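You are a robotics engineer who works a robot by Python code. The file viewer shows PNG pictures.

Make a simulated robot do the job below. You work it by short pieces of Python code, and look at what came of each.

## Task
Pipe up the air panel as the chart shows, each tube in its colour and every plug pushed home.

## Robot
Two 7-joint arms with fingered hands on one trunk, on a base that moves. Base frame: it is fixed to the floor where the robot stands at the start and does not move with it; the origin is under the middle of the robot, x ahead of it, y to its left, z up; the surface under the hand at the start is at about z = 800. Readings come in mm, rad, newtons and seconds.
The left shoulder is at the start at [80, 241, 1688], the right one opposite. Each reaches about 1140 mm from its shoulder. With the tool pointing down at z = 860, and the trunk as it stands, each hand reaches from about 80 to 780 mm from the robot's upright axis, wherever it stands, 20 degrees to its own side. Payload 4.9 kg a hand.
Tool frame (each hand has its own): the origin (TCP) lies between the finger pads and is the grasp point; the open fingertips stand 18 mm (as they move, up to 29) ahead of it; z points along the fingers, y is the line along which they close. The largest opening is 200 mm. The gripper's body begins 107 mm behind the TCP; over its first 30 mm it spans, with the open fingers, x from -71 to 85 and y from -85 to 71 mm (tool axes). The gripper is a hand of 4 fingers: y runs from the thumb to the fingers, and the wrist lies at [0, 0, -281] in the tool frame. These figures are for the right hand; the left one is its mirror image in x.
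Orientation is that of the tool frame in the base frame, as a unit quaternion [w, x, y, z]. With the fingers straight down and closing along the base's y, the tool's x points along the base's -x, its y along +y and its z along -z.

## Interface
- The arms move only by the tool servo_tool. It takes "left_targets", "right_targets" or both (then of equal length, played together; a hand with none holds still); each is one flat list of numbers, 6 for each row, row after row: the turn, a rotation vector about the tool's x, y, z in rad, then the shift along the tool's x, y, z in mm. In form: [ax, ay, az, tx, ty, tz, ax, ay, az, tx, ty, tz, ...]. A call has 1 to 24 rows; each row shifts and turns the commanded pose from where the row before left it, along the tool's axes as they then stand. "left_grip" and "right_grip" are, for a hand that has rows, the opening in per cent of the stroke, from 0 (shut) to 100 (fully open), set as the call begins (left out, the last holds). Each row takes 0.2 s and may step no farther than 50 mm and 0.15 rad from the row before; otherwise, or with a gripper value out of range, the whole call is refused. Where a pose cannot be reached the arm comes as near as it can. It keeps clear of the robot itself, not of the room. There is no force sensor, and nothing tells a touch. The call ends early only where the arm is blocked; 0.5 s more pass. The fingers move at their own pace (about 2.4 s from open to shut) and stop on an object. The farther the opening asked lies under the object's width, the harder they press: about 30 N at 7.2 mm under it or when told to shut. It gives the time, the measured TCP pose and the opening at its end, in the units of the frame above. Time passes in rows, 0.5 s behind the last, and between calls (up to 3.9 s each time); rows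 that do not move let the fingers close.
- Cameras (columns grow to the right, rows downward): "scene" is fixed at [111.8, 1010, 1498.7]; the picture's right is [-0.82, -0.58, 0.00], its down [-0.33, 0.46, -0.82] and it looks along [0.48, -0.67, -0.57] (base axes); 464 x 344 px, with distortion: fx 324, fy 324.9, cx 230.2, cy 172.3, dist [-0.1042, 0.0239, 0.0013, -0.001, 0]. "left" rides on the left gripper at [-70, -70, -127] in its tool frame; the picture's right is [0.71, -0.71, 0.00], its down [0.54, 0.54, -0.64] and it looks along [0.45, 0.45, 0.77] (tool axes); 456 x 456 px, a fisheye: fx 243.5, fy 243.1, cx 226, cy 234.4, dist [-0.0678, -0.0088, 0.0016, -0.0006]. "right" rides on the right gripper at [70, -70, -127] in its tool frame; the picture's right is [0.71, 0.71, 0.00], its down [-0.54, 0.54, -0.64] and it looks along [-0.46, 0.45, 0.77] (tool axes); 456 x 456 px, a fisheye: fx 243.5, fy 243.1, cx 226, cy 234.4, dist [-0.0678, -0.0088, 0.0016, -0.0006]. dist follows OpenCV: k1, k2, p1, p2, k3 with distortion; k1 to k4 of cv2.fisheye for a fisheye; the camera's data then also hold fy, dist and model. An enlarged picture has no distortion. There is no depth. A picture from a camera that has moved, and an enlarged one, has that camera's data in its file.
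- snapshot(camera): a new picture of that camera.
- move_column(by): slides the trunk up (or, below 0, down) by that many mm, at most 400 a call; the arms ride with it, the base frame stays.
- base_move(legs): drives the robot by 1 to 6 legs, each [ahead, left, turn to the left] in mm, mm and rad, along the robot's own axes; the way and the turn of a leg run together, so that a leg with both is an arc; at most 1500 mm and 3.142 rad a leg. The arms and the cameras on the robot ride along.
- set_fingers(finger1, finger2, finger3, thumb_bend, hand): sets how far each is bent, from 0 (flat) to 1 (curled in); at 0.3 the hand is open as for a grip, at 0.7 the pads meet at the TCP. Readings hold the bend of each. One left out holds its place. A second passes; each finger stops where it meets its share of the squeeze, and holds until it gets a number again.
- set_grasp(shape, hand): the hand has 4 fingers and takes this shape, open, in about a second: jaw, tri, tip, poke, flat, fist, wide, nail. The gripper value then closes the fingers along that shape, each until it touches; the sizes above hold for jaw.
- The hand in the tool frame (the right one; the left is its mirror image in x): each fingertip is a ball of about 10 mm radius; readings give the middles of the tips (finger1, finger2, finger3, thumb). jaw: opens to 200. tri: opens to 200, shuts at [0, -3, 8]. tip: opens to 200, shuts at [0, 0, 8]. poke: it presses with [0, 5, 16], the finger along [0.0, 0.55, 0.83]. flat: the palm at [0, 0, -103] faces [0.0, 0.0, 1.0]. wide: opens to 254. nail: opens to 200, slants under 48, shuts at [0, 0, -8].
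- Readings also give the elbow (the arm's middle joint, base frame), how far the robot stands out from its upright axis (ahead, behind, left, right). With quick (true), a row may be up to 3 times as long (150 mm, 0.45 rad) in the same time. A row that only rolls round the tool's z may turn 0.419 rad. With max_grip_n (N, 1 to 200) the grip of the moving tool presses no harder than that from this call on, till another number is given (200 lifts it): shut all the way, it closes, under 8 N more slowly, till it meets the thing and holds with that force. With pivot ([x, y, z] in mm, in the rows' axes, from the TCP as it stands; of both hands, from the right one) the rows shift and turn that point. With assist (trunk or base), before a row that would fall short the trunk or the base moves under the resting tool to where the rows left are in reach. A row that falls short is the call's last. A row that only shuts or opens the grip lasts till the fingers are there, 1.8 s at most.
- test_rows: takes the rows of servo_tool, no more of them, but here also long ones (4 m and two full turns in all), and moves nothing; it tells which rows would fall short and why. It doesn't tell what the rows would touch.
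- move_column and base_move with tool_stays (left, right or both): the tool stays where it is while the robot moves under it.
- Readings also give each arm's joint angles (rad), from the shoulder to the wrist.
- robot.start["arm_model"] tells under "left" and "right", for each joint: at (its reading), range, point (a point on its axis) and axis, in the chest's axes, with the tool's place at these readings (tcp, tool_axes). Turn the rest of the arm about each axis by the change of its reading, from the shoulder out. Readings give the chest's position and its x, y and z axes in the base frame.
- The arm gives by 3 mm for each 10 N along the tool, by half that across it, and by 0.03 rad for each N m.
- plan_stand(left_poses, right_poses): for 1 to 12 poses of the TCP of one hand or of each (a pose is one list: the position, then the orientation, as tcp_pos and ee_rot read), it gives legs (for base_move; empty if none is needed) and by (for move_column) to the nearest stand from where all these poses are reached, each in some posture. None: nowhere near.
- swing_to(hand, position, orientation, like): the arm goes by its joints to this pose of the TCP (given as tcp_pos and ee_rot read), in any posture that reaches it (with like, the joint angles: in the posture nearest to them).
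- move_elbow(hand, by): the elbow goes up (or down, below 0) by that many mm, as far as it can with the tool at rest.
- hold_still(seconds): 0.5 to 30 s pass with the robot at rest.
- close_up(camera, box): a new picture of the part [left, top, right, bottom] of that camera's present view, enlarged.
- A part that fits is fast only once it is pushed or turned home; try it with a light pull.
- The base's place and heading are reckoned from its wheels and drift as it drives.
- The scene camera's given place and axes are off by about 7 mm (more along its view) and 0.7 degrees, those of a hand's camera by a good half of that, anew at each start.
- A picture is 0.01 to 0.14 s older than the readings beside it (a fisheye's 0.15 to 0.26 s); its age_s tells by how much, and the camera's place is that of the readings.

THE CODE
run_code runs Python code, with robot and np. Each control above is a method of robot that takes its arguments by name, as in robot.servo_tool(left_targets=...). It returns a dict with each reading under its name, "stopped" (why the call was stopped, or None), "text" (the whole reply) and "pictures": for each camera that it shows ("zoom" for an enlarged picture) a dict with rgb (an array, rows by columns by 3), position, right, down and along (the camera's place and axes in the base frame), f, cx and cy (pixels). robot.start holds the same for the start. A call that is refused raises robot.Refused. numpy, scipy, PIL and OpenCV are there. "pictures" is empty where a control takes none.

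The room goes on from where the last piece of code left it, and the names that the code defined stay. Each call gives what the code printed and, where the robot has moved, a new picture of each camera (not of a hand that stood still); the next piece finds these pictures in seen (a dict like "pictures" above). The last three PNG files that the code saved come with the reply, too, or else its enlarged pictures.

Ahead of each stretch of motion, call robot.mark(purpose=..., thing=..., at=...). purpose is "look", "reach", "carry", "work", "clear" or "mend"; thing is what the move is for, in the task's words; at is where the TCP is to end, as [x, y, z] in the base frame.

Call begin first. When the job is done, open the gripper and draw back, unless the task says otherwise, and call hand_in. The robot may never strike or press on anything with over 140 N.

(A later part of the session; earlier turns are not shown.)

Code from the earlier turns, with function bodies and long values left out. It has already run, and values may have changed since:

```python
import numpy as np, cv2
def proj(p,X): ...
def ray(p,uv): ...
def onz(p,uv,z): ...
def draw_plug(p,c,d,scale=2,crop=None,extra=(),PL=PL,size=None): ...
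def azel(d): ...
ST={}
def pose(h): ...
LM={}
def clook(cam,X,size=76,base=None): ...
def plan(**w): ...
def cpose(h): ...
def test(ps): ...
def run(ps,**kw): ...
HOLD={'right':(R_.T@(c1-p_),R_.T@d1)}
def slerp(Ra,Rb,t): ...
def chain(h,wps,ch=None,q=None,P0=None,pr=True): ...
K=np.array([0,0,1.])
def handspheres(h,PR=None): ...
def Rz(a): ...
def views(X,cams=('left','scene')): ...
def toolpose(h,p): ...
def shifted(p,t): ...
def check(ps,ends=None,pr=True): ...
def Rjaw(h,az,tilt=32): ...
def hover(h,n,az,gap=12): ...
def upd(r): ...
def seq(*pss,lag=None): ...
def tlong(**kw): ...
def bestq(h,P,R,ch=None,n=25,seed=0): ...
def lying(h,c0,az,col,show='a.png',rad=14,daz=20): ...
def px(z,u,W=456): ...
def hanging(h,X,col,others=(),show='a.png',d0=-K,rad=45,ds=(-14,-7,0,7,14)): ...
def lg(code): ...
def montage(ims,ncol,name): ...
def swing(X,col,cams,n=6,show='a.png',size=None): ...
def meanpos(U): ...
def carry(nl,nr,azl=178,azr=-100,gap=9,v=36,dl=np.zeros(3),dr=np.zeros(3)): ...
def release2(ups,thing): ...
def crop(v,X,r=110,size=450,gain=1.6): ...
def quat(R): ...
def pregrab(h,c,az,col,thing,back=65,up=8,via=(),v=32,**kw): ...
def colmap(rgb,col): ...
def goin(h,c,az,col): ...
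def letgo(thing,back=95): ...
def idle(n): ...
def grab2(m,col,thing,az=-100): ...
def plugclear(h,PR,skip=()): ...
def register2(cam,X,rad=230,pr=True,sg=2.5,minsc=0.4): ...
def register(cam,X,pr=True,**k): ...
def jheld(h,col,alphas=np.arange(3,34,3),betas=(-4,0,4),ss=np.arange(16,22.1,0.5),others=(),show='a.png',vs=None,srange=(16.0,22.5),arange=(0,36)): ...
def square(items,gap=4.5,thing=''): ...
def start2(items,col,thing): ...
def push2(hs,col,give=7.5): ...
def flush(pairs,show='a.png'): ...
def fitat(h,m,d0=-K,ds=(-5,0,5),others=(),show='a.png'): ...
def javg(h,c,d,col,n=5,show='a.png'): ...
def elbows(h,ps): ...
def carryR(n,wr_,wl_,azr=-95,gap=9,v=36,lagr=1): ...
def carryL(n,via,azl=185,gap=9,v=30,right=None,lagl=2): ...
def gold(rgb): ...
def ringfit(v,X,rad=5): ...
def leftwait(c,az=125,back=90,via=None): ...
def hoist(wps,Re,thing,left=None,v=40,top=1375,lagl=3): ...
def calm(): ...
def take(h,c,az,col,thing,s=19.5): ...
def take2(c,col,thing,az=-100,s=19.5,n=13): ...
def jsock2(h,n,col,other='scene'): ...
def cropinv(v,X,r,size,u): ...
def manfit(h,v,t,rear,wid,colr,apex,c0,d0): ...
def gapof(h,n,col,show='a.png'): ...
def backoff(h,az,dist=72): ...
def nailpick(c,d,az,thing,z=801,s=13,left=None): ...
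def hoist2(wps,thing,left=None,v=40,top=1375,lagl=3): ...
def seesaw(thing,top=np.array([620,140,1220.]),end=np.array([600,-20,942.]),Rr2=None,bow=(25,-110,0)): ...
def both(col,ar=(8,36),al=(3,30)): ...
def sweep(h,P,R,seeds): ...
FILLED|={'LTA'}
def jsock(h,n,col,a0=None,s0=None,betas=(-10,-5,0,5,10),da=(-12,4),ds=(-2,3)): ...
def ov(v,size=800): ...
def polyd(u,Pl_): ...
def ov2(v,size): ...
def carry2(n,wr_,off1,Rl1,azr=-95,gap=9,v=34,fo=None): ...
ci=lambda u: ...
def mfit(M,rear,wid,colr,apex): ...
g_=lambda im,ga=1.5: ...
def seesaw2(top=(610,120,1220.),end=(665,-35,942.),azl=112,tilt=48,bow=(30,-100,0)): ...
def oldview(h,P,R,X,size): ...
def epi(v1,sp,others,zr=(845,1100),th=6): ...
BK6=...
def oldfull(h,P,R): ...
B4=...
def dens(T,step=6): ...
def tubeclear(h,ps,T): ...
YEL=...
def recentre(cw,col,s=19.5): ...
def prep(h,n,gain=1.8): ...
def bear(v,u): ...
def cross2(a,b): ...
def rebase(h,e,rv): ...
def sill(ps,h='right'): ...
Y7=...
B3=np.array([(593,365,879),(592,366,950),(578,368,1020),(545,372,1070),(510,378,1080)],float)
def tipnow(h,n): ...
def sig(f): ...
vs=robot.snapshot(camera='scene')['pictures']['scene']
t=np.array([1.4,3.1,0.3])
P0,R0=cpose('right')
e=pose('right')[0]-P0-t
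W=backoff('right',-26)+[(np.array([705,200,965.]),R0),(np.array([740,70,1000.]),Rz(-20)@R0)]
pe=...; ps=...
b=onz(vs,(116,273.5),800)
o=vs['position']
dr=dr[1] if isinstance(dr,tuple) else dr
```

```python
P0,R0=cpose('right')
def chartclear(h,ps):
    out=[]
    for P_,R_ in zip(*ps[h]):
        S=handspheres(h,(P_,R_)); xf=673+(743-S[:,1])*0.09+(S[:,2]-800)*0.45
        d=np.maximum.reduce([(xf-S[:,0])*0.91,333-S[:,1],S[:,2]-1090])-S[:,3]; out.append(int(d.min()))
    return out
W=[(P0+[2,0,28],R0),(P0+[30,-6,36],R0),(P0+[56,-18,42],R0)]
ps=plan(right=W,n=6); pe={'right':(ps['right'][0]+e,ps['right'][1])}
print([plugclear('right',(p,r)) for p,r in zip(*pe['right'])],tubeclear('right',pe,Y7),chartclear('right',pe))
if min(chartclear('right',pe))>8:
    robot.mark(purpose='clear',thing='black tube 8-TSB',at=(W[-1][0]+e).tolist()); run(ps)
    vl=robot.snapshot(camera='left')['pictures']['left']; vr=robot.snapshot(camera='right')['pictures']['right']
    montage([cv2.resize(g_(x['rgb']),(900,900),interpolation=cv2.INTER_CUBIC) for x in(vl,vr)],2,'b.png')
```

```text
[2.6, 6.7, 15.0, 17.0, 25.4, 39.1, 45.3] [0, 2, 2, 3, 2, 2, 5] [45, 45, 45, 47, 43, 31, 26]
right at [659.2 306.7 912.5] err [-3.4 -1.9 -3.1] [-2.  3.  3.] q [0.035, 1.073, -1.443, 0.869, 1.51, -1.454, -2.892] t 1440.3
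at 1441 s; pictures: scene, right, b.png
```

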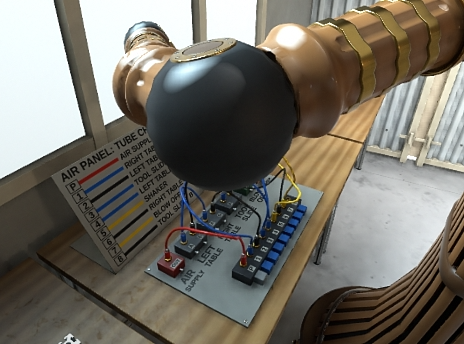

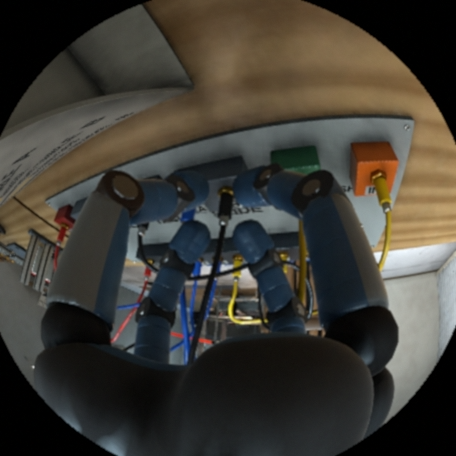

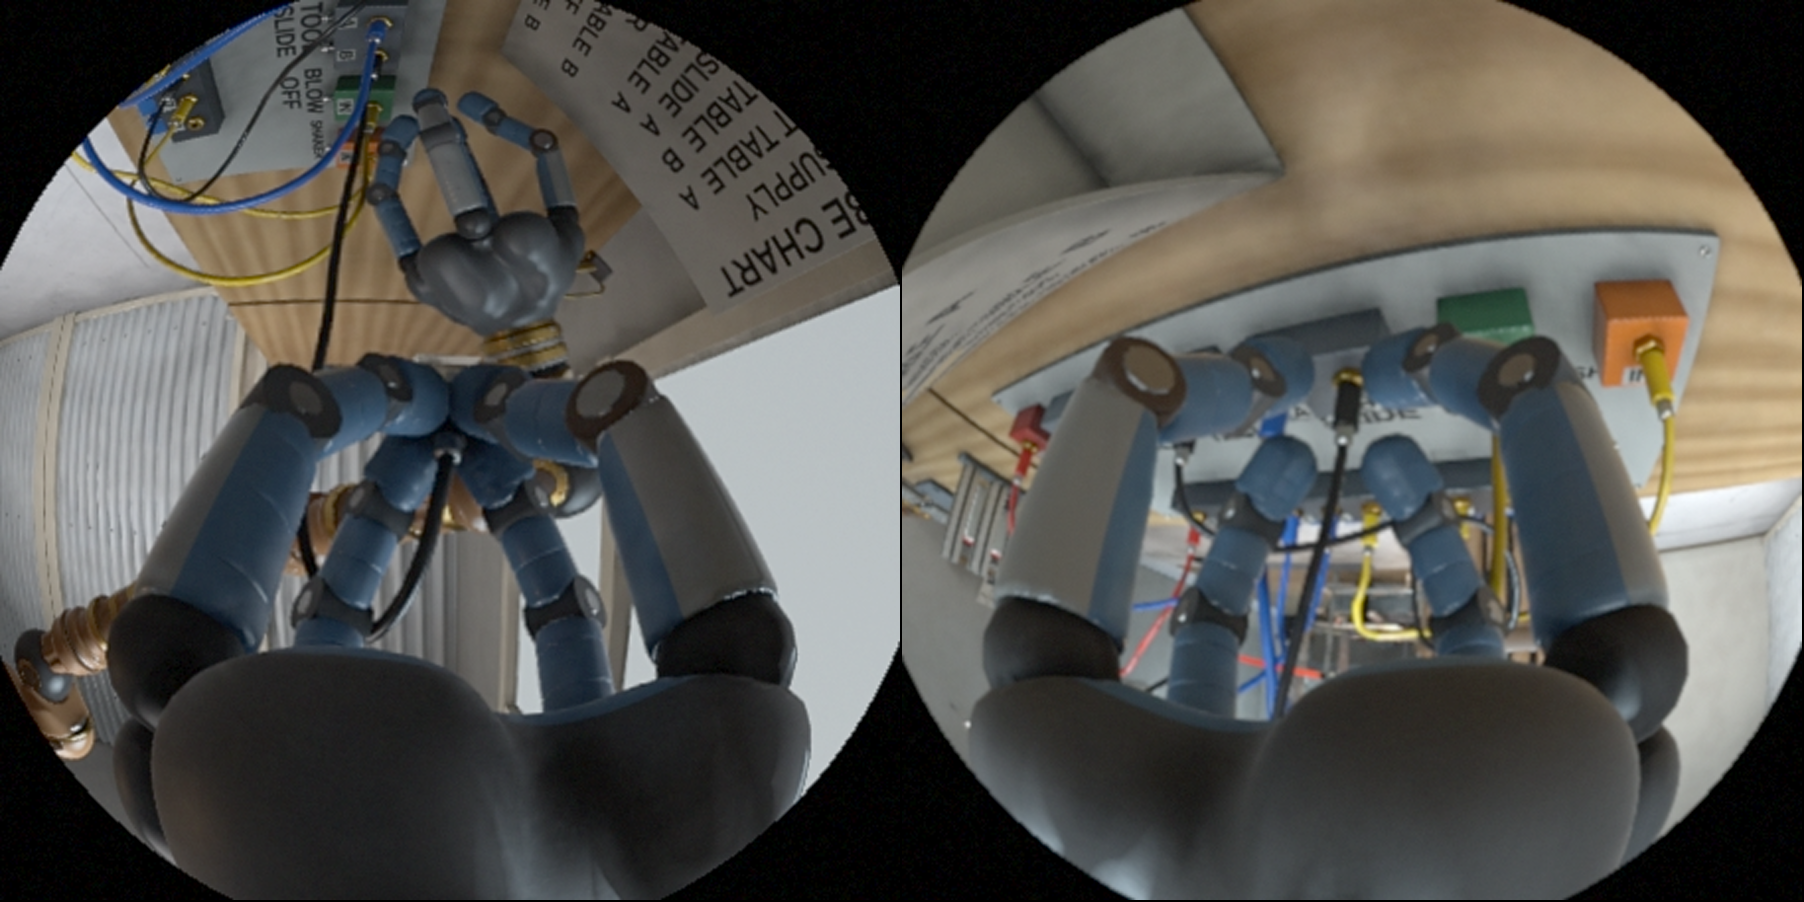

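```python
Pr,Rr=cpose('right'); Pl,Rl=cpose('left'); print(Pl.round(1),pose('left')[0],azel(-Rl[:,2]))
Hl,RHl=hover('left','8',187,9); print('hover',Hl.round(1),azel(-RHl[:,2]))
WR=[(np.array([690,255,930.]),Rz(-3)@Rr),(np.array([715,165,965.]),Rz(-8)@Rr),(np.array([735,70,995.]),Rz(-14)@Rr)]
WL=[(np.array([570,372,1168.]),Rjaw('left',116,33)),(np.array([510,300,1145.]),Rjaw('left',142,23)),(np.array([445,222,1105.]),Rjaw('left',170,17)),(np.array([408,198,1040.]),Rjaw('left',183,15))]
ps=seq(plan(right=WR,v=36),plan(left=WL,v=30),lag=[0,2]); print(test(ps)); check(ps)
print('sill',sill(ps)); print('chartR',chartclear('right',ps)); print('chartL',chartclear('left',ps))
for nm,T in (('Y7',Y7),('YEL',YEL),('B3',B3),('B4',B4),('BK6',BK6)): print(nm,tubeclear('left',ps,T))
print('chord',[int(np.linalg.norm(p-LM['TSB']-34*K)) for p in ps['left'][0]])
chain('left',WL+[(Hl,RHl)]); print(elbows('left',ps))
for nm,T in (('Y7',Y7),('YEL',YEL),('BK6',BK6)): print(nm,np.round(np.array(T)).astype(int).tolist())
```

```text
[ 639.7  410.  1170.6] [ 638.7  411.6 1170.8] (104.0, 44.0)
hover [425.2 239.4 891.8] (-176.1, 75.5)
every row is in reach
row, L-R, L-tube, R-tube, chord
0 106 | 1 117 | 2 138 | 3 161 | 4 187 | 5 213 | 6 232 | 7 249 | 8 261 | 9 265 | 10 263 | 11 263 | 12 264 | 13 262 | 14 259 | 15 255 | 16 254 | 17 254
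sill [176, 169, 159, 153, 149, 147, 145, 143, 143, 143, 143, 143, 143, 143, 143, 143, 143, 143]
chartR [24, 18, 35, 68, 83, 102, 133, 164, 190, 203, 203, 203, 203, 203, 203, 203, 203, 203]
chartL [169, 169, 169, 189, 222, 243, 259, 271, 282, 293, 305, 319, 332, 344, 354, 359, 360, 360]
Y7 [192, 192, 192, 180, 159, 141, 125, 109, 94, 82, 75, 69, 67, 68, 68, 65, 60, 56]
YEL [310, 310, 310, 299, 281, 267, 255, 241, 223, 207, 191, 176, 162, 150, 135, 114, 95, 86]
B3 [112, 112, 112, 102, 85, 75, 70, 66, 64, 64, 73, 90, 111, 125, 131, 133, 136, 139]
B4 [132, 132, 132, 134, 138, 144, 143, 144, 148, 152, 159, 170, 181, 192, 200, 201, 197, 193]
BK6 [230, 230, 230, 225, 220, 218, 216, 212, 206, 191, 178, 166, 154, 141, 126, 106, 88, 79]
chord [307, 307, 307, 303, 298, 295, 292, 288, 284, 281, 281, 284, 287, 290, 290, 286, 281, 278]
left [ 570.  372. 1168.] q [ 1.22  1.58 -1.81  2.25  1.49 -0.81 -0.89] worst 0.0 marg 0.32 elbow [ 264.  838. 1487.] wrist [ 503.  510. 1403.]
left [ 510.  300. 1145.] q [ 0.96  1.5  -1.81  2.45  1.03 -1.22  0.13] worst 0.0 marg 0.11 elbow [ 359.  775. 1451.] wrist [ 424.  368. 1403.]
left [ 445.  222. 1105.] q [ 0.59  1.35 -1.83  2.45  0.94 -1.62  0.92] worst 0.0 marg 0.09 elbow [ 454.  641. 1385.] wrist [ 364.  236. 1374.]
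left [ 408.  198. 1040.] q [ 0.47  1.25 -1.95  2.37  0.85 -1.67  1.23] worst 0.0 marg 0.15 elbow [ 462.  588. 1336.] wrist [ 335.  194. 1311.]
left [425. 239. 892.] q [ 0.59  1.15 -2.23  2.16  0.6  -1.42  1.2 ] worst 0.0 marg 0.23 elbow [ 420.  626. 1286.] wrist [ 355.  235. 1164.]
(array([ 0.46,  1.27, -1.96,  2.38,  0.86, -1.65,  1.25]), array([ 467.,  586., 1347.]))
Y7 [[424, 277, 879], [409, 288, 917], [395, 294, 955], [412, 275, 975], [432, 273, 1002], [470, 279, 1033], [521, 269, 1051], [570, 258, 1030], [605, 251, 960], [604, 250, 879]]
YEL [[417, 353, 879], [411, 360, 909], [397, 357, 926], [368, 351, 940], [353, 327, 933], [355, 305, 940], [364, 290, 944], [383, 265, 938], [408, 242, 937], [430, 226, 940], [470, 205, 942], [512, 185, 948], [560, 174, 939], [600, 166, 912], [612, 165, 879]]
BK6 [[588, 428, 879], [585, 412, 912], [566, 380, 926], [547, 348, 924], [522, 303, 905], [491, 261, 895], [462, 238, 905], [437, 233, 929], [416, 251, 952], [410, 290, 955], [411, 315, 925], [420, 315, 879]]
at 1446 s; pictures: scene
```

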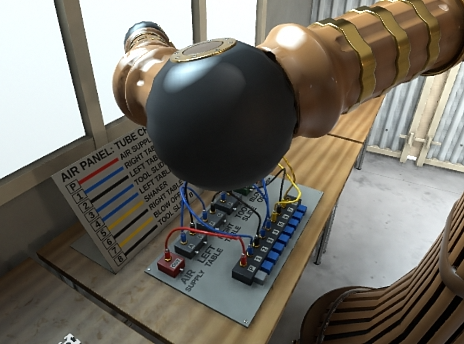

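```python
pr_=plan(right=WR,v=36); pl_=plan(left=WL[:3],v=30)
ps=seq(pr_,pl_,lag=[0,4]); n=len(ps['right'][0]); print(n,test(ps))
A={'right':(ps['right'][0][:5],ps['right'][1][:5])}; B={h:(ps[h][0][4:],ps[h][1][4:]) for h in ps}
robot.mark(purpose='clear',thing='black tube 8-TSB',at=WR[-1][0].tolist()); run(A)
robot.mark(purpose='carry',thing='black tube 8-TSB: plug to port 8',at=Hl.tolist()); run(B,right_grip=80)
vl=robot.snapshot(camera='left')['pictures']['left']; vr=robot.snapshot(camera='right')['pictures']['right']
montage([cv2.resize(g_(x['rgb']),(900,900),interpolation=cv2.INTER_CUBIC) for x in(vl,vr)],2,'b.png'); print(ST['left_elbow'])
```

```text
17 every row is in reach
right at [702.8 199.8 946.4] err [-3.1 -2.7 -3.9] [-0. -0.  5.] q [0.246, 1.105, -1.464, 0.972, 1.524, -1.501, -2.88] t 1452.0
right at [733.4  66.5 990.9] err [-1.6 -3.5 -4.1] [-4. -0.  3.] q [0.483, 1.145, -1.452, 1.08, 1.534, -1.574, -2.857] t 1455.8
left at [ 442.   224.5 1107.9] err [-3.   2.5  2.9] [ 0.  2. -1.] q [0.592, 1.379, -1.834, 2.47, 0.951, -1.611, 0.942] t 1455.8
[452.3, 640.0, 1394.8]
at 1456 s; pictures: scene, right, left, b.png
```

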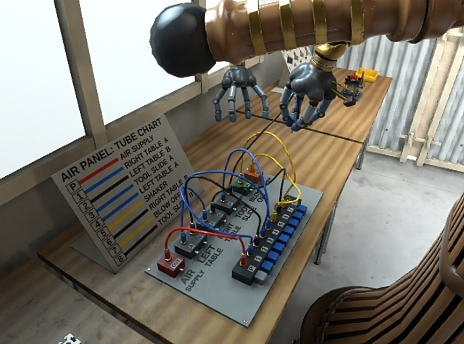

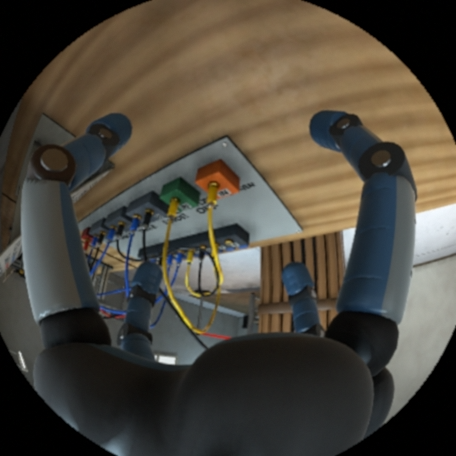

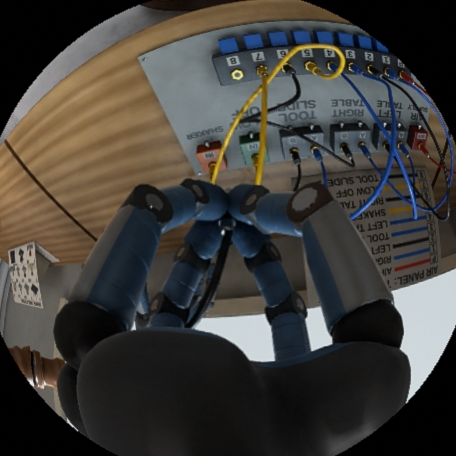

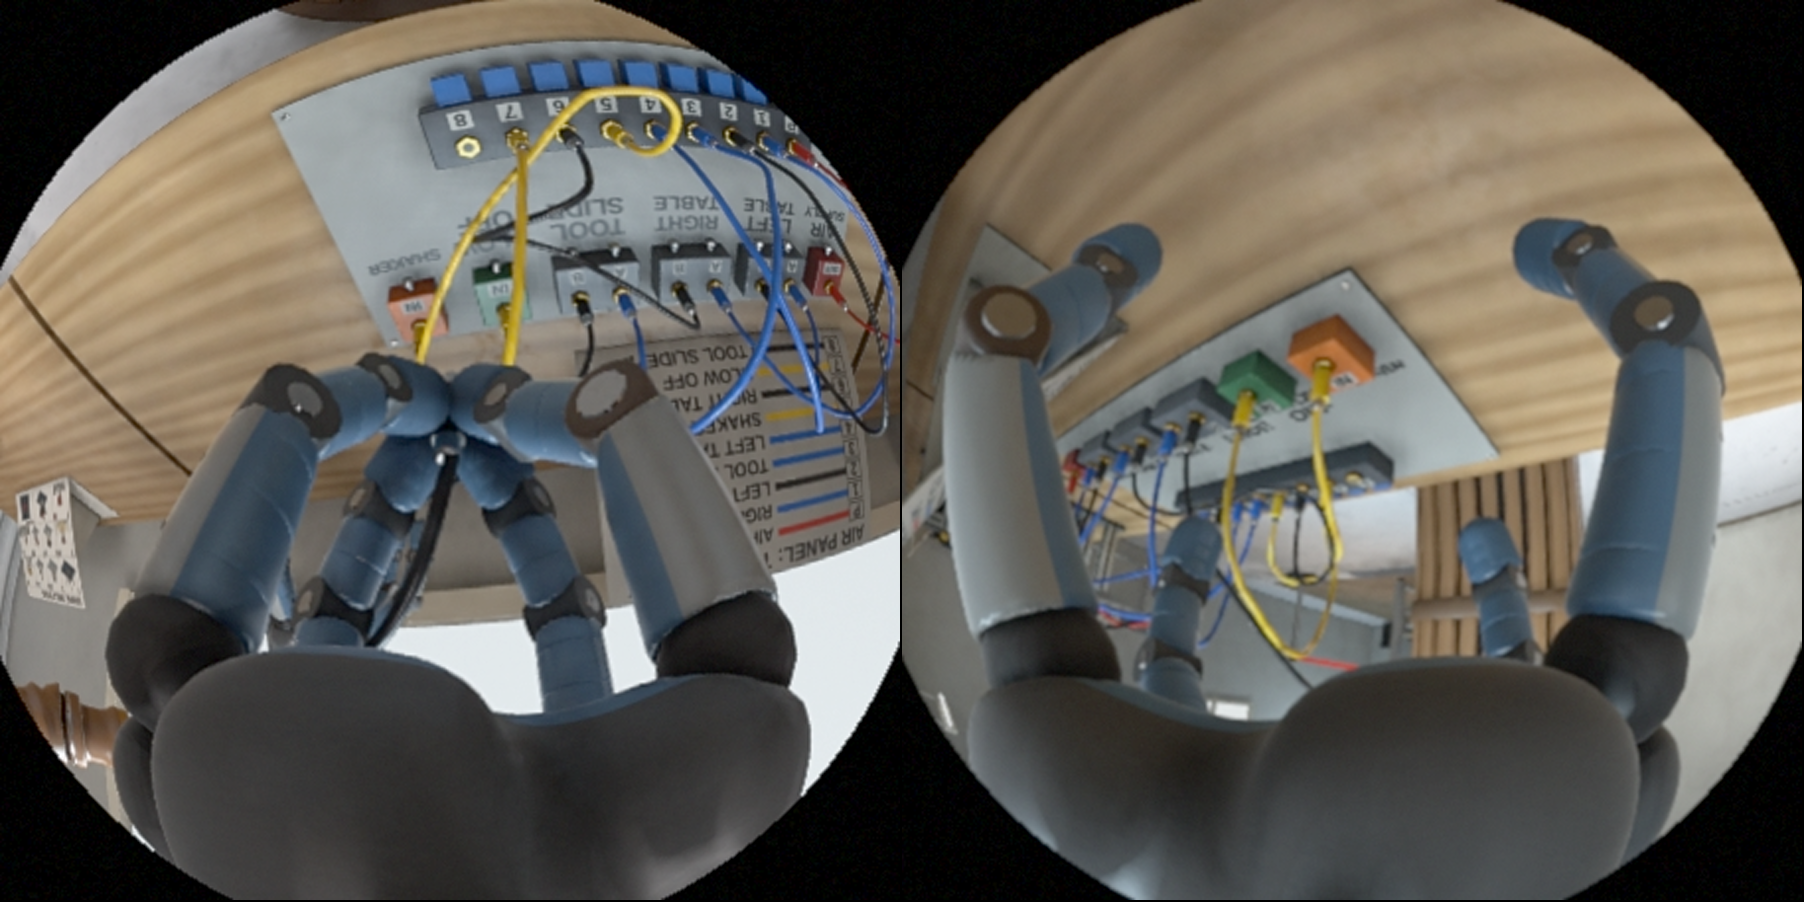

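```python
z1=robot.close_up(camera='scene',box=[230,40,350,160])['pictures']['zoom']
z2=robot.close_up(camera='scene',box=[215,115,335,235])['pictures']['zoom']
z3=robot.close_up(camera='left',box=[110,200,280,370])['pictures']['zoom']
z4=robot.close_up(camera='left',box=[190,20,360,190])['pictures']['zoom']
z5=robot.close_up(camera='right',box=[120,190,290,360])['pictures']['zoom']
R9=lambda z: cv2.resize(g_(z['rgb']),(900,900),interpolation=cv2.INTER_CUBIC)
montage([R9(z1),R9(z3)],2,'a.png'); montage([R9(z2),R9(z4)],2,'b.png'); montage([R9(z5)],1,'c.png'); print([z['rgb'].shape for z in(z1,z2,z3,z4,z5)])
```

```text
[(348, 464, 3), (348, 464, 3), (456, 456, 3), (456, 456, 3), (456, 456, 3)]
at 1456 s; pictures: a.png, b.png, c.png
```

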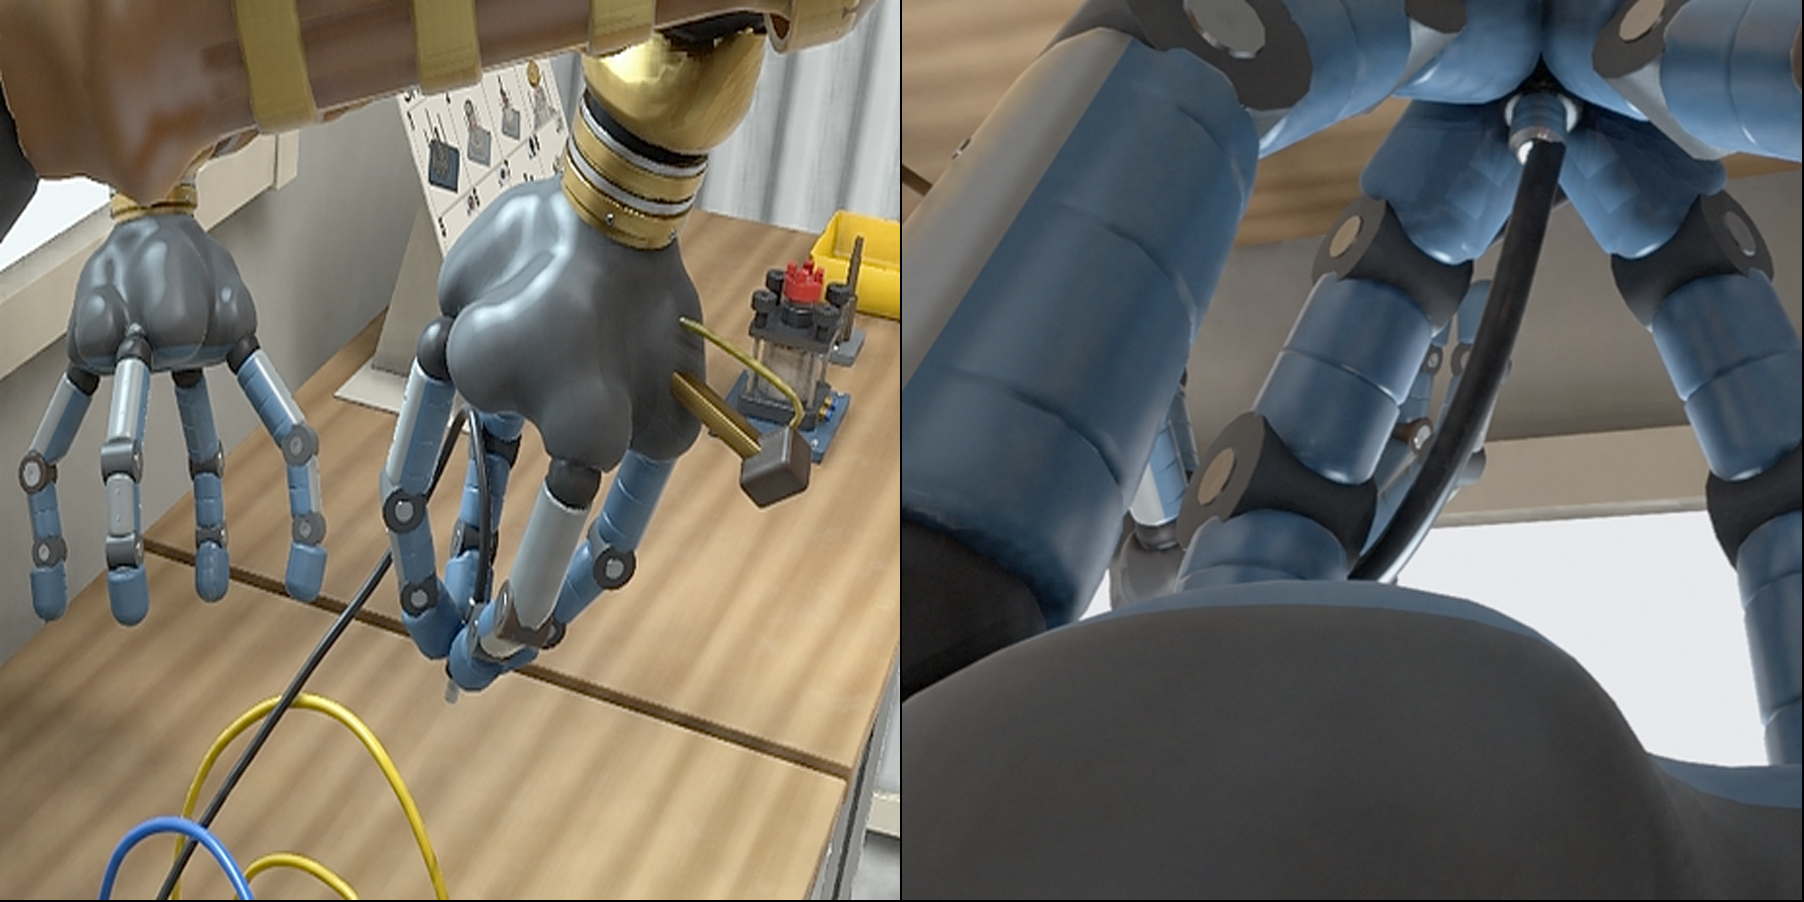

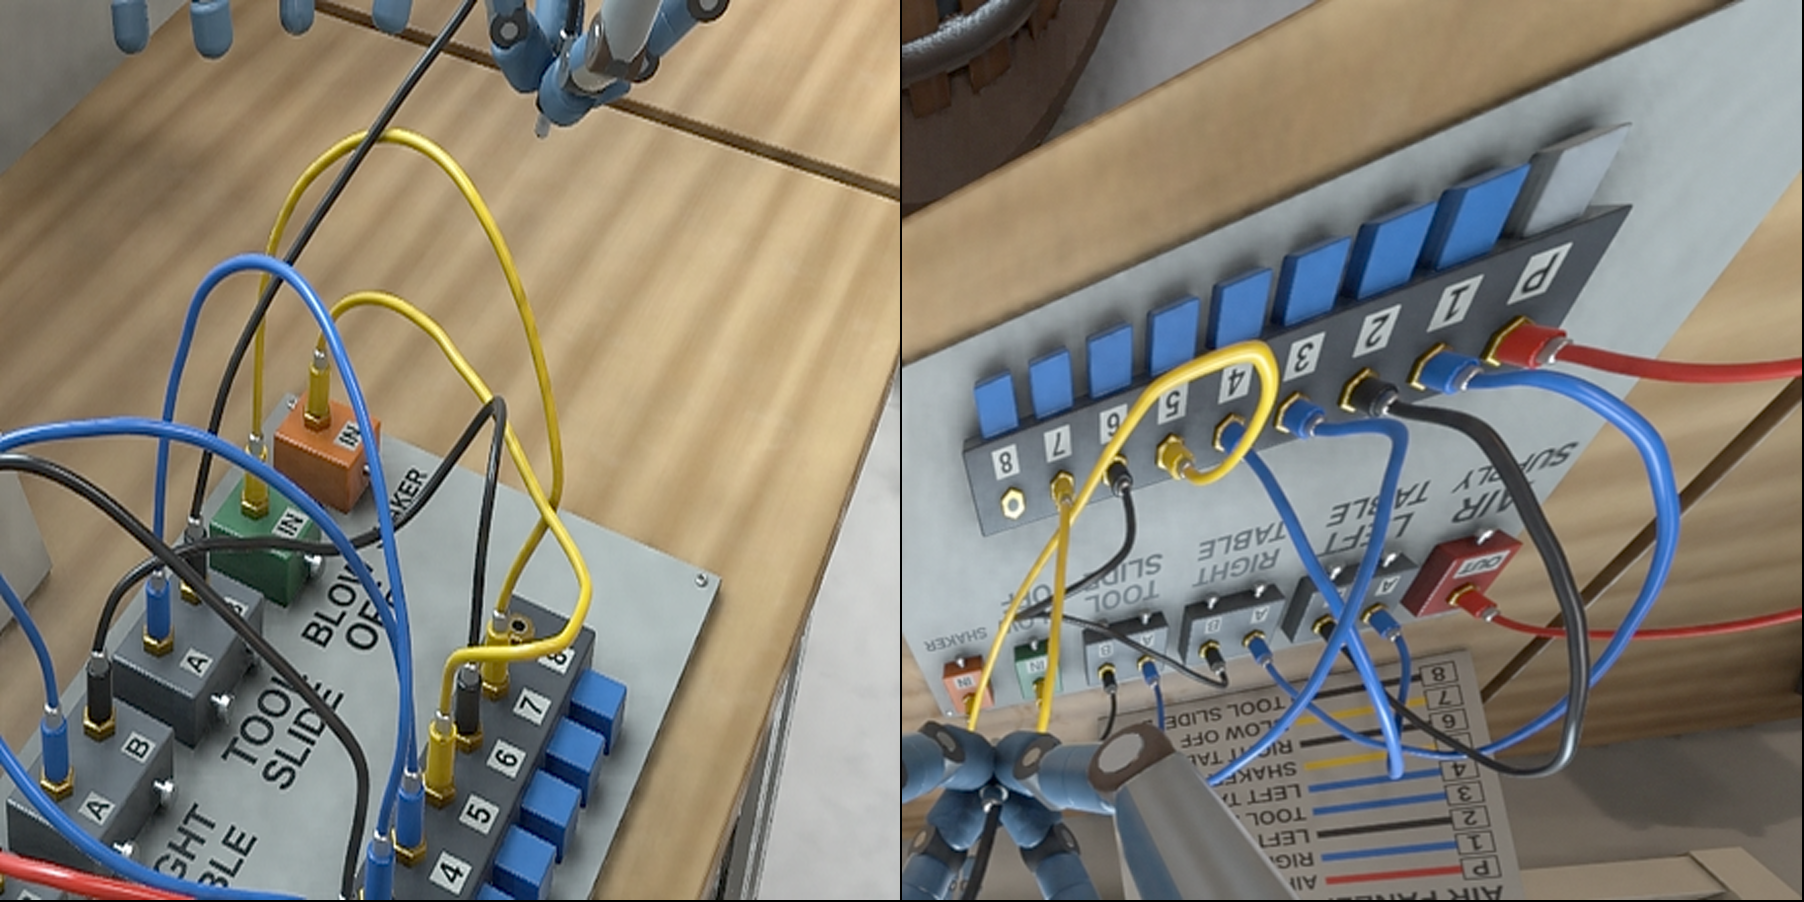

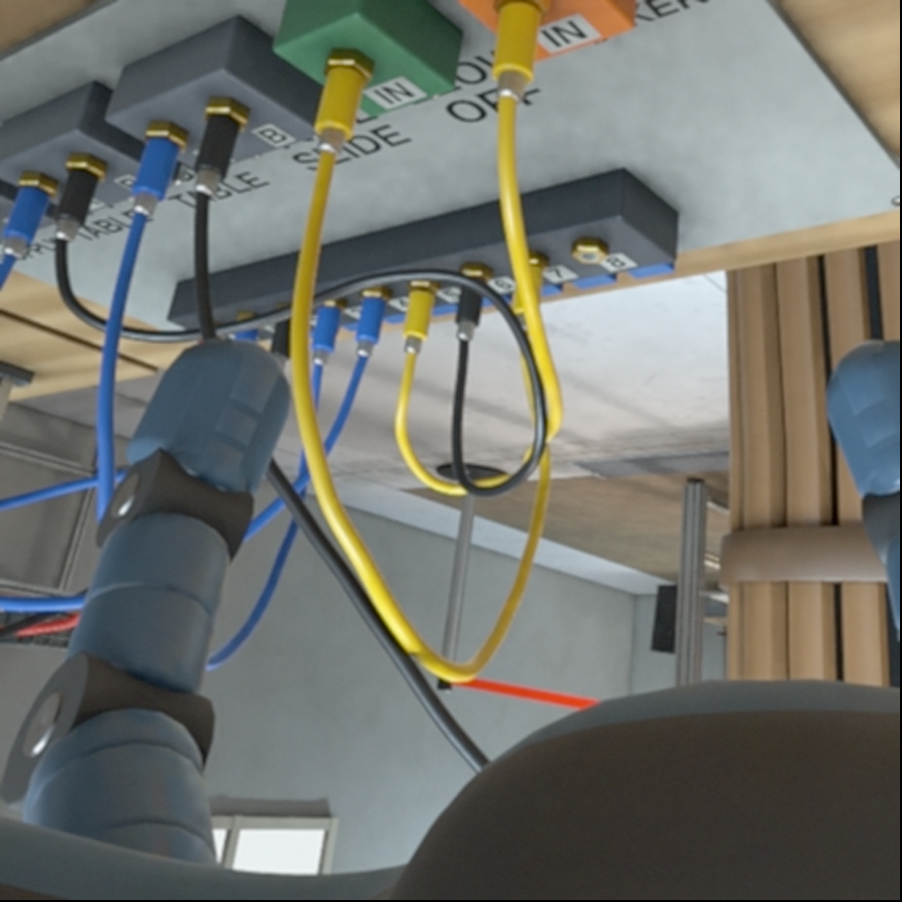

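```python
def dpoly(P,step=4):
    P=np.array(P,float); s=np.r_[0,np.cumsum(np.linalg.norm(np.diff(P,axis=0),axis=1))]; u=np.arange(0,s[-1],step); return np.c_[np.interp(u,s,P[:,0]),np.interp(u,s,P[:,1])]
def rays_(z,P,off=0):
    H,W_=z['rgb'].shape[:2]; return np.array([ray(z,((u-off+0.5)*W_/900-0.5,(v+0.5)*H/900-0.5)) for u,v in P])
def trace2(za,A,offa,zb,B,offb):
    ra=rays_(za,A,offa); rb=rays_(zb,dpoly(B),offb); oa,ob=np.array(za['position']),np.array(zb['position']); w=oa-ob
    b=ra@rb.T; d=(ra@w)[:,None]; e_=(rb@w)[None]; s=(b*e_-d)/(1-b*b); t_=(e_-b*d)/(1-b*b)
    Xa=oa+s[...,None]*ra[:,None]; Xb=ob+t_[...,None]*rb[None]; D=np.linalg.norm(Xa-Xb,axis=-1)
    return Xa,D
tl=register('left',LM['8']); 
YA=[(1215,475),(1255,435),(1275,385),(1262,348),(1220,350),(1165,385),(1125,435),(1090,490),(1060,540),(1020,600),(990,660),(972,720)]
YB=[(442,712),(448,665),(480,652),(550,648),(585,600),(560,520),(520,445),(480,380),(430,320),(370,296),(330,315),(320,350)]
KA=[(1131,525),(1115,565),(1070,592),(1030,612),(1060,625),(1130,655),(1200,685)]
KB=[(470,665),(478,580),(492,480),(498,402),(470,425),(430,480),(385,530),(320,548),(200,542),(130,570),(103,620),(98,660)]
SA=[(1063,520),(1060,560),(1052,640),(1043,730)]
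SB=[(500,615),(520,560),(550,510),(558,460),(540,350),(500,240),(450,160),(395,133),(330,155),(280,215),(262,300),(256,440)]
z4s=shifted(z4,tl)
print('scene check',proj(z2,LM['8'])*[900/464,900/348],proj(z2,LM['7']+34*K)*[900/464,900/348])
for nm,A,B in(('YEL',YA,YB),('BK6',KA,KB),('Y7',SA,SB)):
    Xa,D=trace2(z4s,A,902,z2,B,0); print(nm)
    for i in range(len(A)):
        js=[j for j in range(D.shape[1]) if D[i,j]<5 and D[i,j]<=D[i,max(0,j-1)] and D[i,j]<=D[i,min(D.shape[1]-1,j+1)]]
        print('  ',A[i],[(j,Xa[i,j].round().astype(int).tolist(),round(D[i,j],1)) for j in js])
```

```text
reg left [2.  2.2 0.6] sd [0.8 0.3 2.4] [('8', 0.69, 0.1)]
scene check [523.04749675 614.19544792] [503.69084918 600.11757614]
YEL
   (1215, 475) [(8, [414, 365, 901], np.float64(0.2)), (14, [411, 361, 909], np.float64(0.4)), (82, [386, 331, 983], np.float64(0.7))]
   (1255, 435) [(22, [391, 369, 928], np.float64(0.7)), (76, [374, 343, 985], np.float64(0.6))]
   (1275, 385) [(32, [372, 367, 938], np.float64(0.3)), (66, [362, 349, 976], np.float64(0.0))]
   (1262, 348) [(47, [357, 352, 949], np.float64(0.1)), (55, [355, 347, 960], np.float64(0.3))]
   (1220, 350) [(53, [354, 335, 947], np.float64(2.5))]
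   (1165, 385) [(52, [364, 318, 932], np.float64(0.1))]
   (1125, 435) [(35, [388, 310, 892], np.float64(0.3)), (63, [378, 301, 934], np.float64(0.2))]
   (1090, 490) [(24, [420, 295, 866], np.float64(0.8)), (75, [396, 284, 938], np.float64(0.7))]
   (1060, 540) [(87, [417, 267, 940], np.float64(0.3))]
   (1020, 600) [(102, [449, 240, 937], np.float64(0.3))]
   (990, 660) [(121, [491, 212, 938], np.float64(0.0))]
   (972, 720) [(146, [559, 182, 927], np.float64(0.4)), (169, [607, 170, 875], np.float64(4.5))]
BK6
   (1131, 525) [(26, [424, 313, 921], np.float64(0.1))]
   (1115, 565) [(50, [428, 297, 956], np.float64(0.3))]
   (1070, 592) [(60, [440, 271, 956], np.float64(0.2))]
   (1030, 612) [(67, [453, 246, 947], np.float64(0.2))]
   (1060, 625) [(113, [513, 272, 871], np.float64(0.3))]
   (1130, 655) [(138, [541, 333, 890], np.float64(0.2))]
   (1200, 685) [(165, [569, 394, 911], np.float64(0.3)), (186, [596, 410, 880], np.float64(0.1))]
Y7
   (1063, 520) [(15, [421, 273, 901], np.float64(3.3)), (38, [405, 269, 945], np.float64(0.0))]
   (1060, 560) [(55, [413, 264, 971], np.float64(0.4))]
   (1052, 640) [(82, [437, 256, 1006], np.float64(0.6))]
   (1043, 730) [(111, [474, 246, 1037], np.float64(0.7)), (215, [606, 248, 905], np.float64(0.1))]
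at 1456 s; pictures: 5471_zoom.png
```

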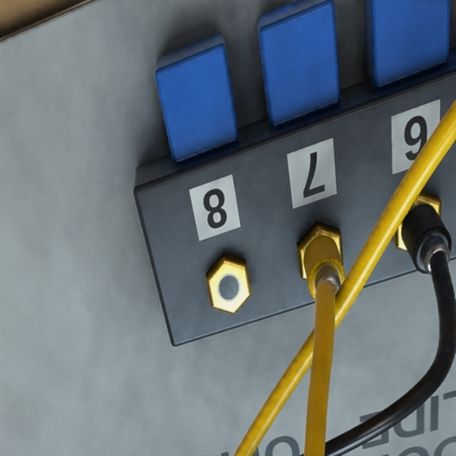

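```python
cor=lambda B:[(u+4.5,v-12.5) for u,v in B]
def pick(A,B,js):
    Xa,D=trace2(z4s,A,902,z2,cor(B),0); out=[]
    for i,j in enumerate(js):
        if j is None: continue
        lo=max(0,j-8); k=lo+int(np.argmin(D[i,lo:j+9])); out.append(Xa[i,k])
    return np.array(out)
YEL=np.vstack([LM['5']+35*K,pick(YA,YB,[14,22,32,47,53,52,63,75,87,102,121,146]),[600,166,912],LM['SHK']+35*K])
BK6=np.vstack([LM['6']+35*K,pick(KA,KB,[26,50,60,67,113,138,165]),LM['RTB']+35*K])
Y7=np.vstack([LM['7']+35*K,pick(SA,SB,[38,55,82,111]),[521,245,1051],[570,247,1030],[605,249,960],LM['BLOW']+35*K])
for T in(YEL,BK6,Y7): print(T.round().astype(int).tolist())
Hl,RHl=hover('left','8',187,9); Rl=cpose('left')[1]
W1=[(np.array([416,194,1050.]),slerp(Rl,RHl,0.6)),(np.array([404,186,975.]),RHl),(np.array([405,190,915.]),RHl)]
ps=plan(left=W1+[(Hl,RHl)],v=24); print(test(ps)); print(ps['left'][0].round().astype(int).tolist())
for nm,T in (('Y7',Y7),('YEL',YEL),('BK6',BK6)): print(nm,tubeclear('left',ps,T))
print([plugclear('left',(p,r)) for p,r in zip(*ps['left'])]); chain('left',W1+[(Hl,RHl)])
print(min(np.linalg.norm(handspheres('left',w)[:,:2]-[-13,190],axis=1).min() for w in W1))
```

```text
[[417, 353, 879], [413, 363, 904], [389, 366, 934], [370, 365, 942], [354, 345, 964], [354, 333, 952], [363, 317, 937], [376, 300, 940], [394, 283, 944], [414, 267, 945], [446, 240, 944], [486, 212, 944], [551, 184, 937], [600, 166, 912], [612, 165, 879]]
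[[420, 315, 879], [422, 312, 925], [426, 296, 960], [438, 271, 959], [449, 246, 954], [507, 271, 879], [536, 331, 896], [560, 389, 921], [588, 428, 879]]
[[423, 277, 879], [403, 268, 949], [411, 264, 976], [434, 256, 1010], [469, 246, 1041], [521, 245, 1051], [570, 247, 1030], [605, 249, 960], [604, 250, 879]]
every row is in reach
[[445, 222, 1105], [438, 215, 1095], [426, 203, 1076], [417, 195, 1055], [412, 191, 1033], [407, 188, 1009], [404, 186, 984], [404, 186, 958], [404, 188, 931], [405, 191, 913], [412, 206, 900], [420, 227, 894], [425, 239, 892]]
Y7 [51, 46, 42, 39, 32, 26, 17, 6, 6, 5, -7, -1, 0]
YEL [140, 131, 116, 101, 83, 66, 51, 35, 19, 7, -10, 3, 7]
BK6 [130, 122, 109, 94, 78, 63, 50, 34, 21, 12, -3, -11, -5]
[212.0, 203.7, 188.5, 172.4, 154.5, 135.9, 116.7, 96.9, 78.0, 64.7, 44.5, 23.6, 13.8]
left [ 416.  194. 1050.] q [ 0.48  1.28 -1.94  2.38  0.86 -1.63  1.18] worst 0.0 marg 0.15 elbow [ 465.  591. 1353.] wrist [ 341.  196. 1321.]
left [404. 186. 975.] q [ 0.45  1.19 -2.06  2.27  0.74 -1.58  1.3 ] worst 0.0 marg 0.24 elbow [ 454.  573. 1311.] wrist [ 334.  181. 1247.]
left [405. 190. 915.] q [ 0.45  1.14 -2.16  2.18  0.65 -1.49  1.29] worst 0.0 marg 0.34 elbow [ 442.  573. 1287.] wrist [ 335.  185. 1187.]
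left [425. 239. 892.] q [ 0.58  1.17 -2.24  2.17  0.6  -1.4   1.22] worst 0.0 marg 0.33 elbow [ 425.  621. 1296.] wrist [ 355.  235. 1164.]
285.8607452908031
at 1456 s; pictures: scene
```

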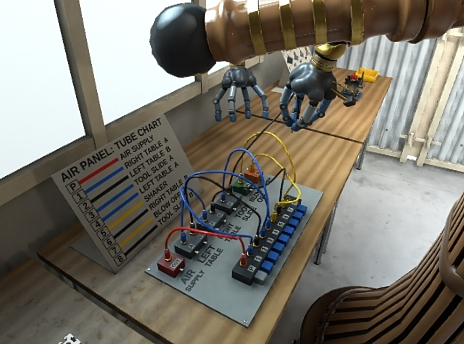

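```python
robot.mark(purpose='carry',thing='black tube 8-TSB: plug to port 8',at=Hl.tolist())
run(plan(left=W1,v=26))
c,d=jsock2('left','8','black')
z2=robot.close_up(camera='scene',box=[215,115,335,235])['pictures']['zoom']; z5=robot.close_up(camera='right',box=[120,190,290,360])['pictures']['zoom']
montage([R9(z2),R9(z5)],2,'b.png')
```

```text
left at [402.3 190.4 916.6] err [-2.7  0.4  1.6] [ 1. -0. -2.] q [0.487, 1.103, -2.143, 2.197, 0.62, -1.545, 1.251] t 1457.9
reg left [-1.   1.1 -0.5] sd [1.6 0.7 1.8] [('8', 0.93, 0.0)]
[(174, 6, 19.9), (156, 3, 20.3), (106, 6, 19.7), (103, 6, 18.6), (69, 6, 19.1), (68, 10, 18.6), (61, 11, 20.6)]
left plug [411.8 193.  889.3] (12.5, -69.8) 174 | tool [ 2.3  1.1 26.3] [0.1  0.04 0.99] alpha 6.4 toward 21 | s 18.4 xy [0.4 0.4]
tip-hole [ -9.7 -46.7  33.3] (12.5, -69.8)
at 1458 s; pictures: scene, left, a.png, b.png
```

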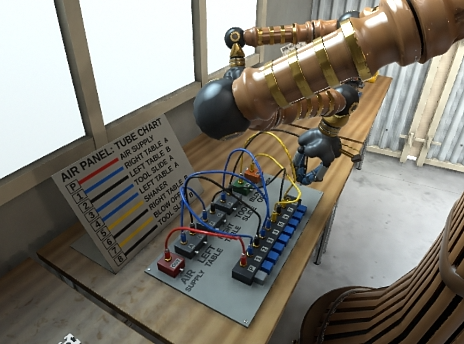

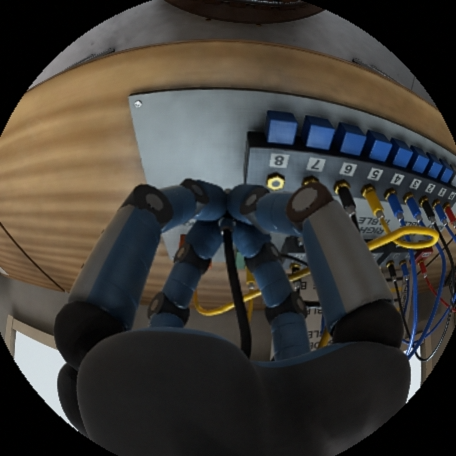

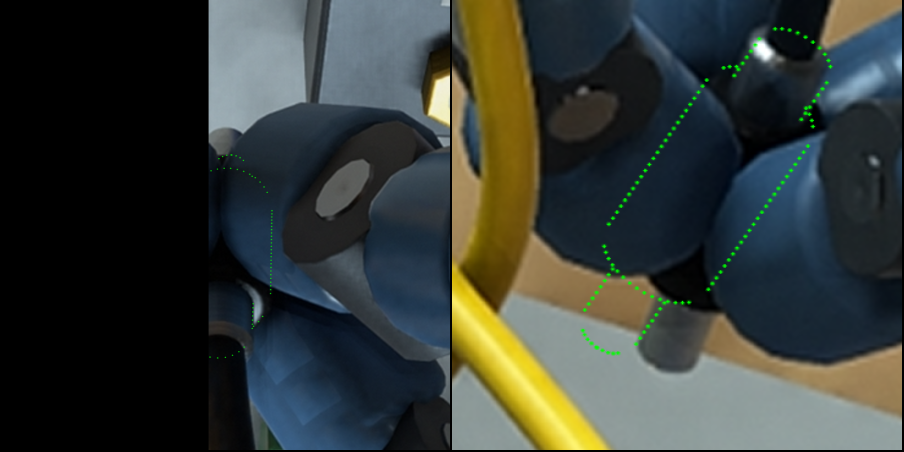

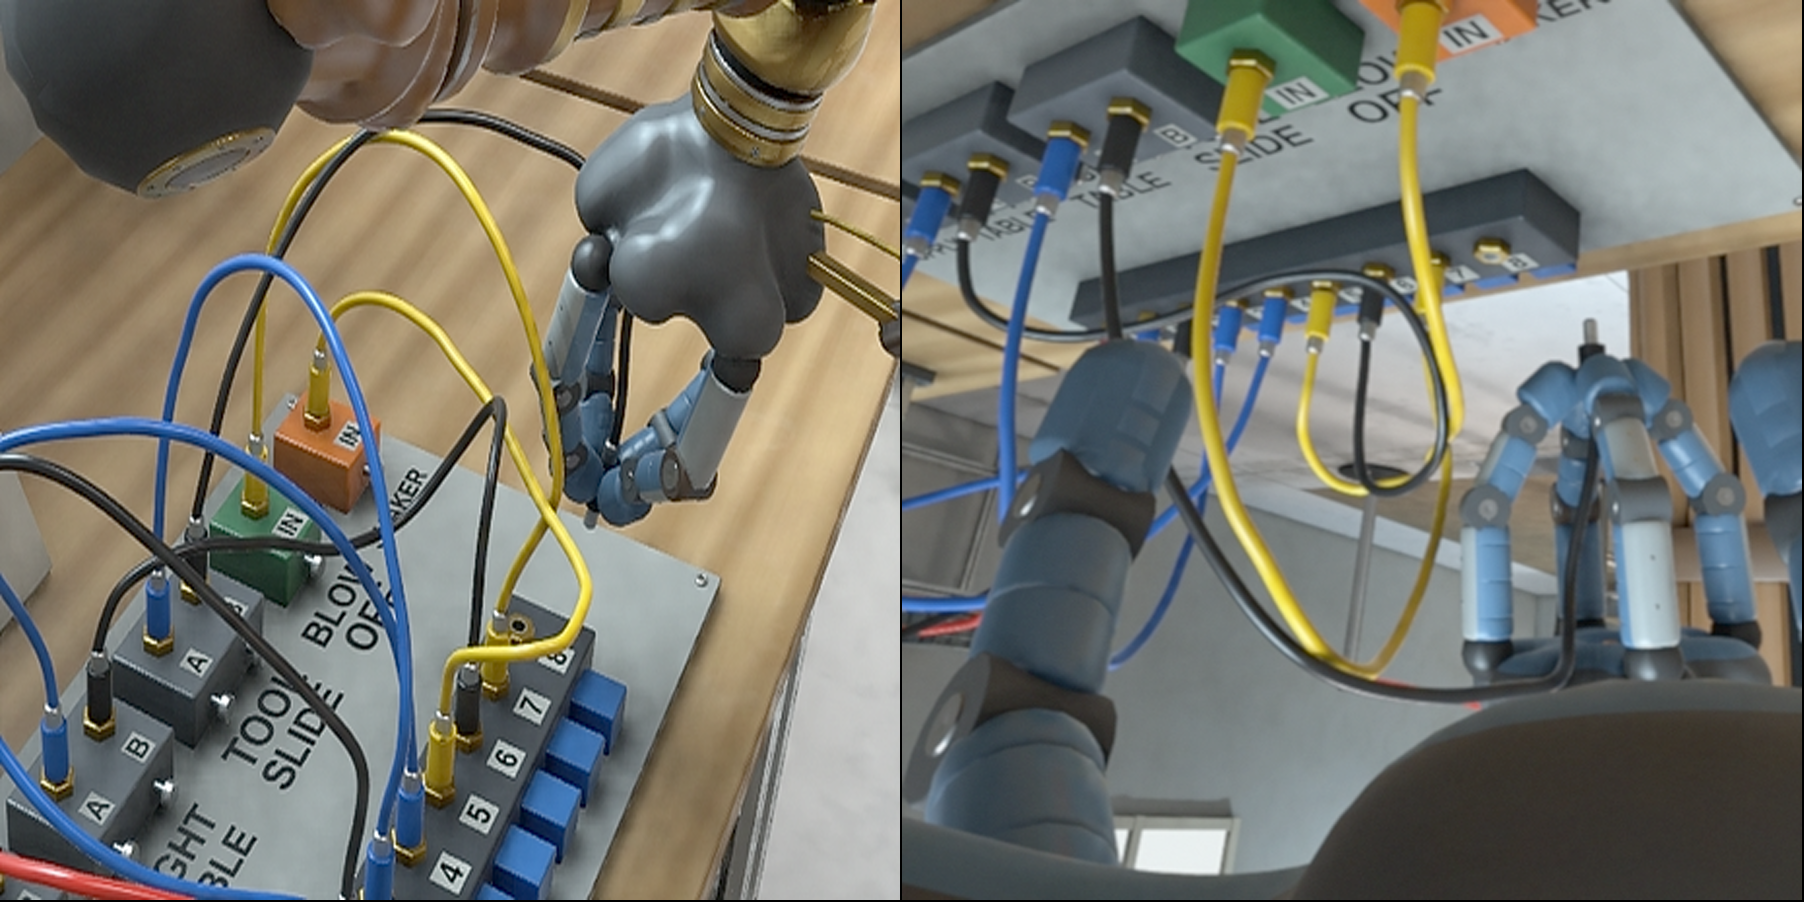

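```python
HOLD['left']=(np.array([-3.16216425,-3.56149287,25.18825084]),np.array([-0.16641082,-0.18623315,0.96831021]))
tl=register('left',LM['8']); tr=register('right',LM['8'])
p_,R_=pose('left'); ct,dt=HOLD['left']; c0=p_+R_@ct; d0=R_@dt
vL=views(c0-10*d0,('left',))[0]; vS=clook('scene',c0,60); vR=shifted(clook('right',c0-tl+tr,76),tr)
pp,RR=toolpose('left',vL); c0=pp+RR@ct; d0=RR@dt; print(c0.round(1),azel(d0))
montage([draw_plug(vL,c0,d0,3,30,size=600),draw_plug(vS,c0-tl,d0,3,30,size=600),draw_plug(vR,c0-tl,d0,3,30,size=600)],3,'a.png')
```

```text
reg left [-1.   1.1 -0.5] sd [1.6 0.7 1.8] [('8', 0.81, 0.0)]
reg right [ 2.4  2.6 -1.6] sd [2.  1.2 1.1] [('8', 0.47, 0.1)]
[404.7 191.6 888.6] (163.9, -89.8)
at 1458 s; pictures: a.png
```

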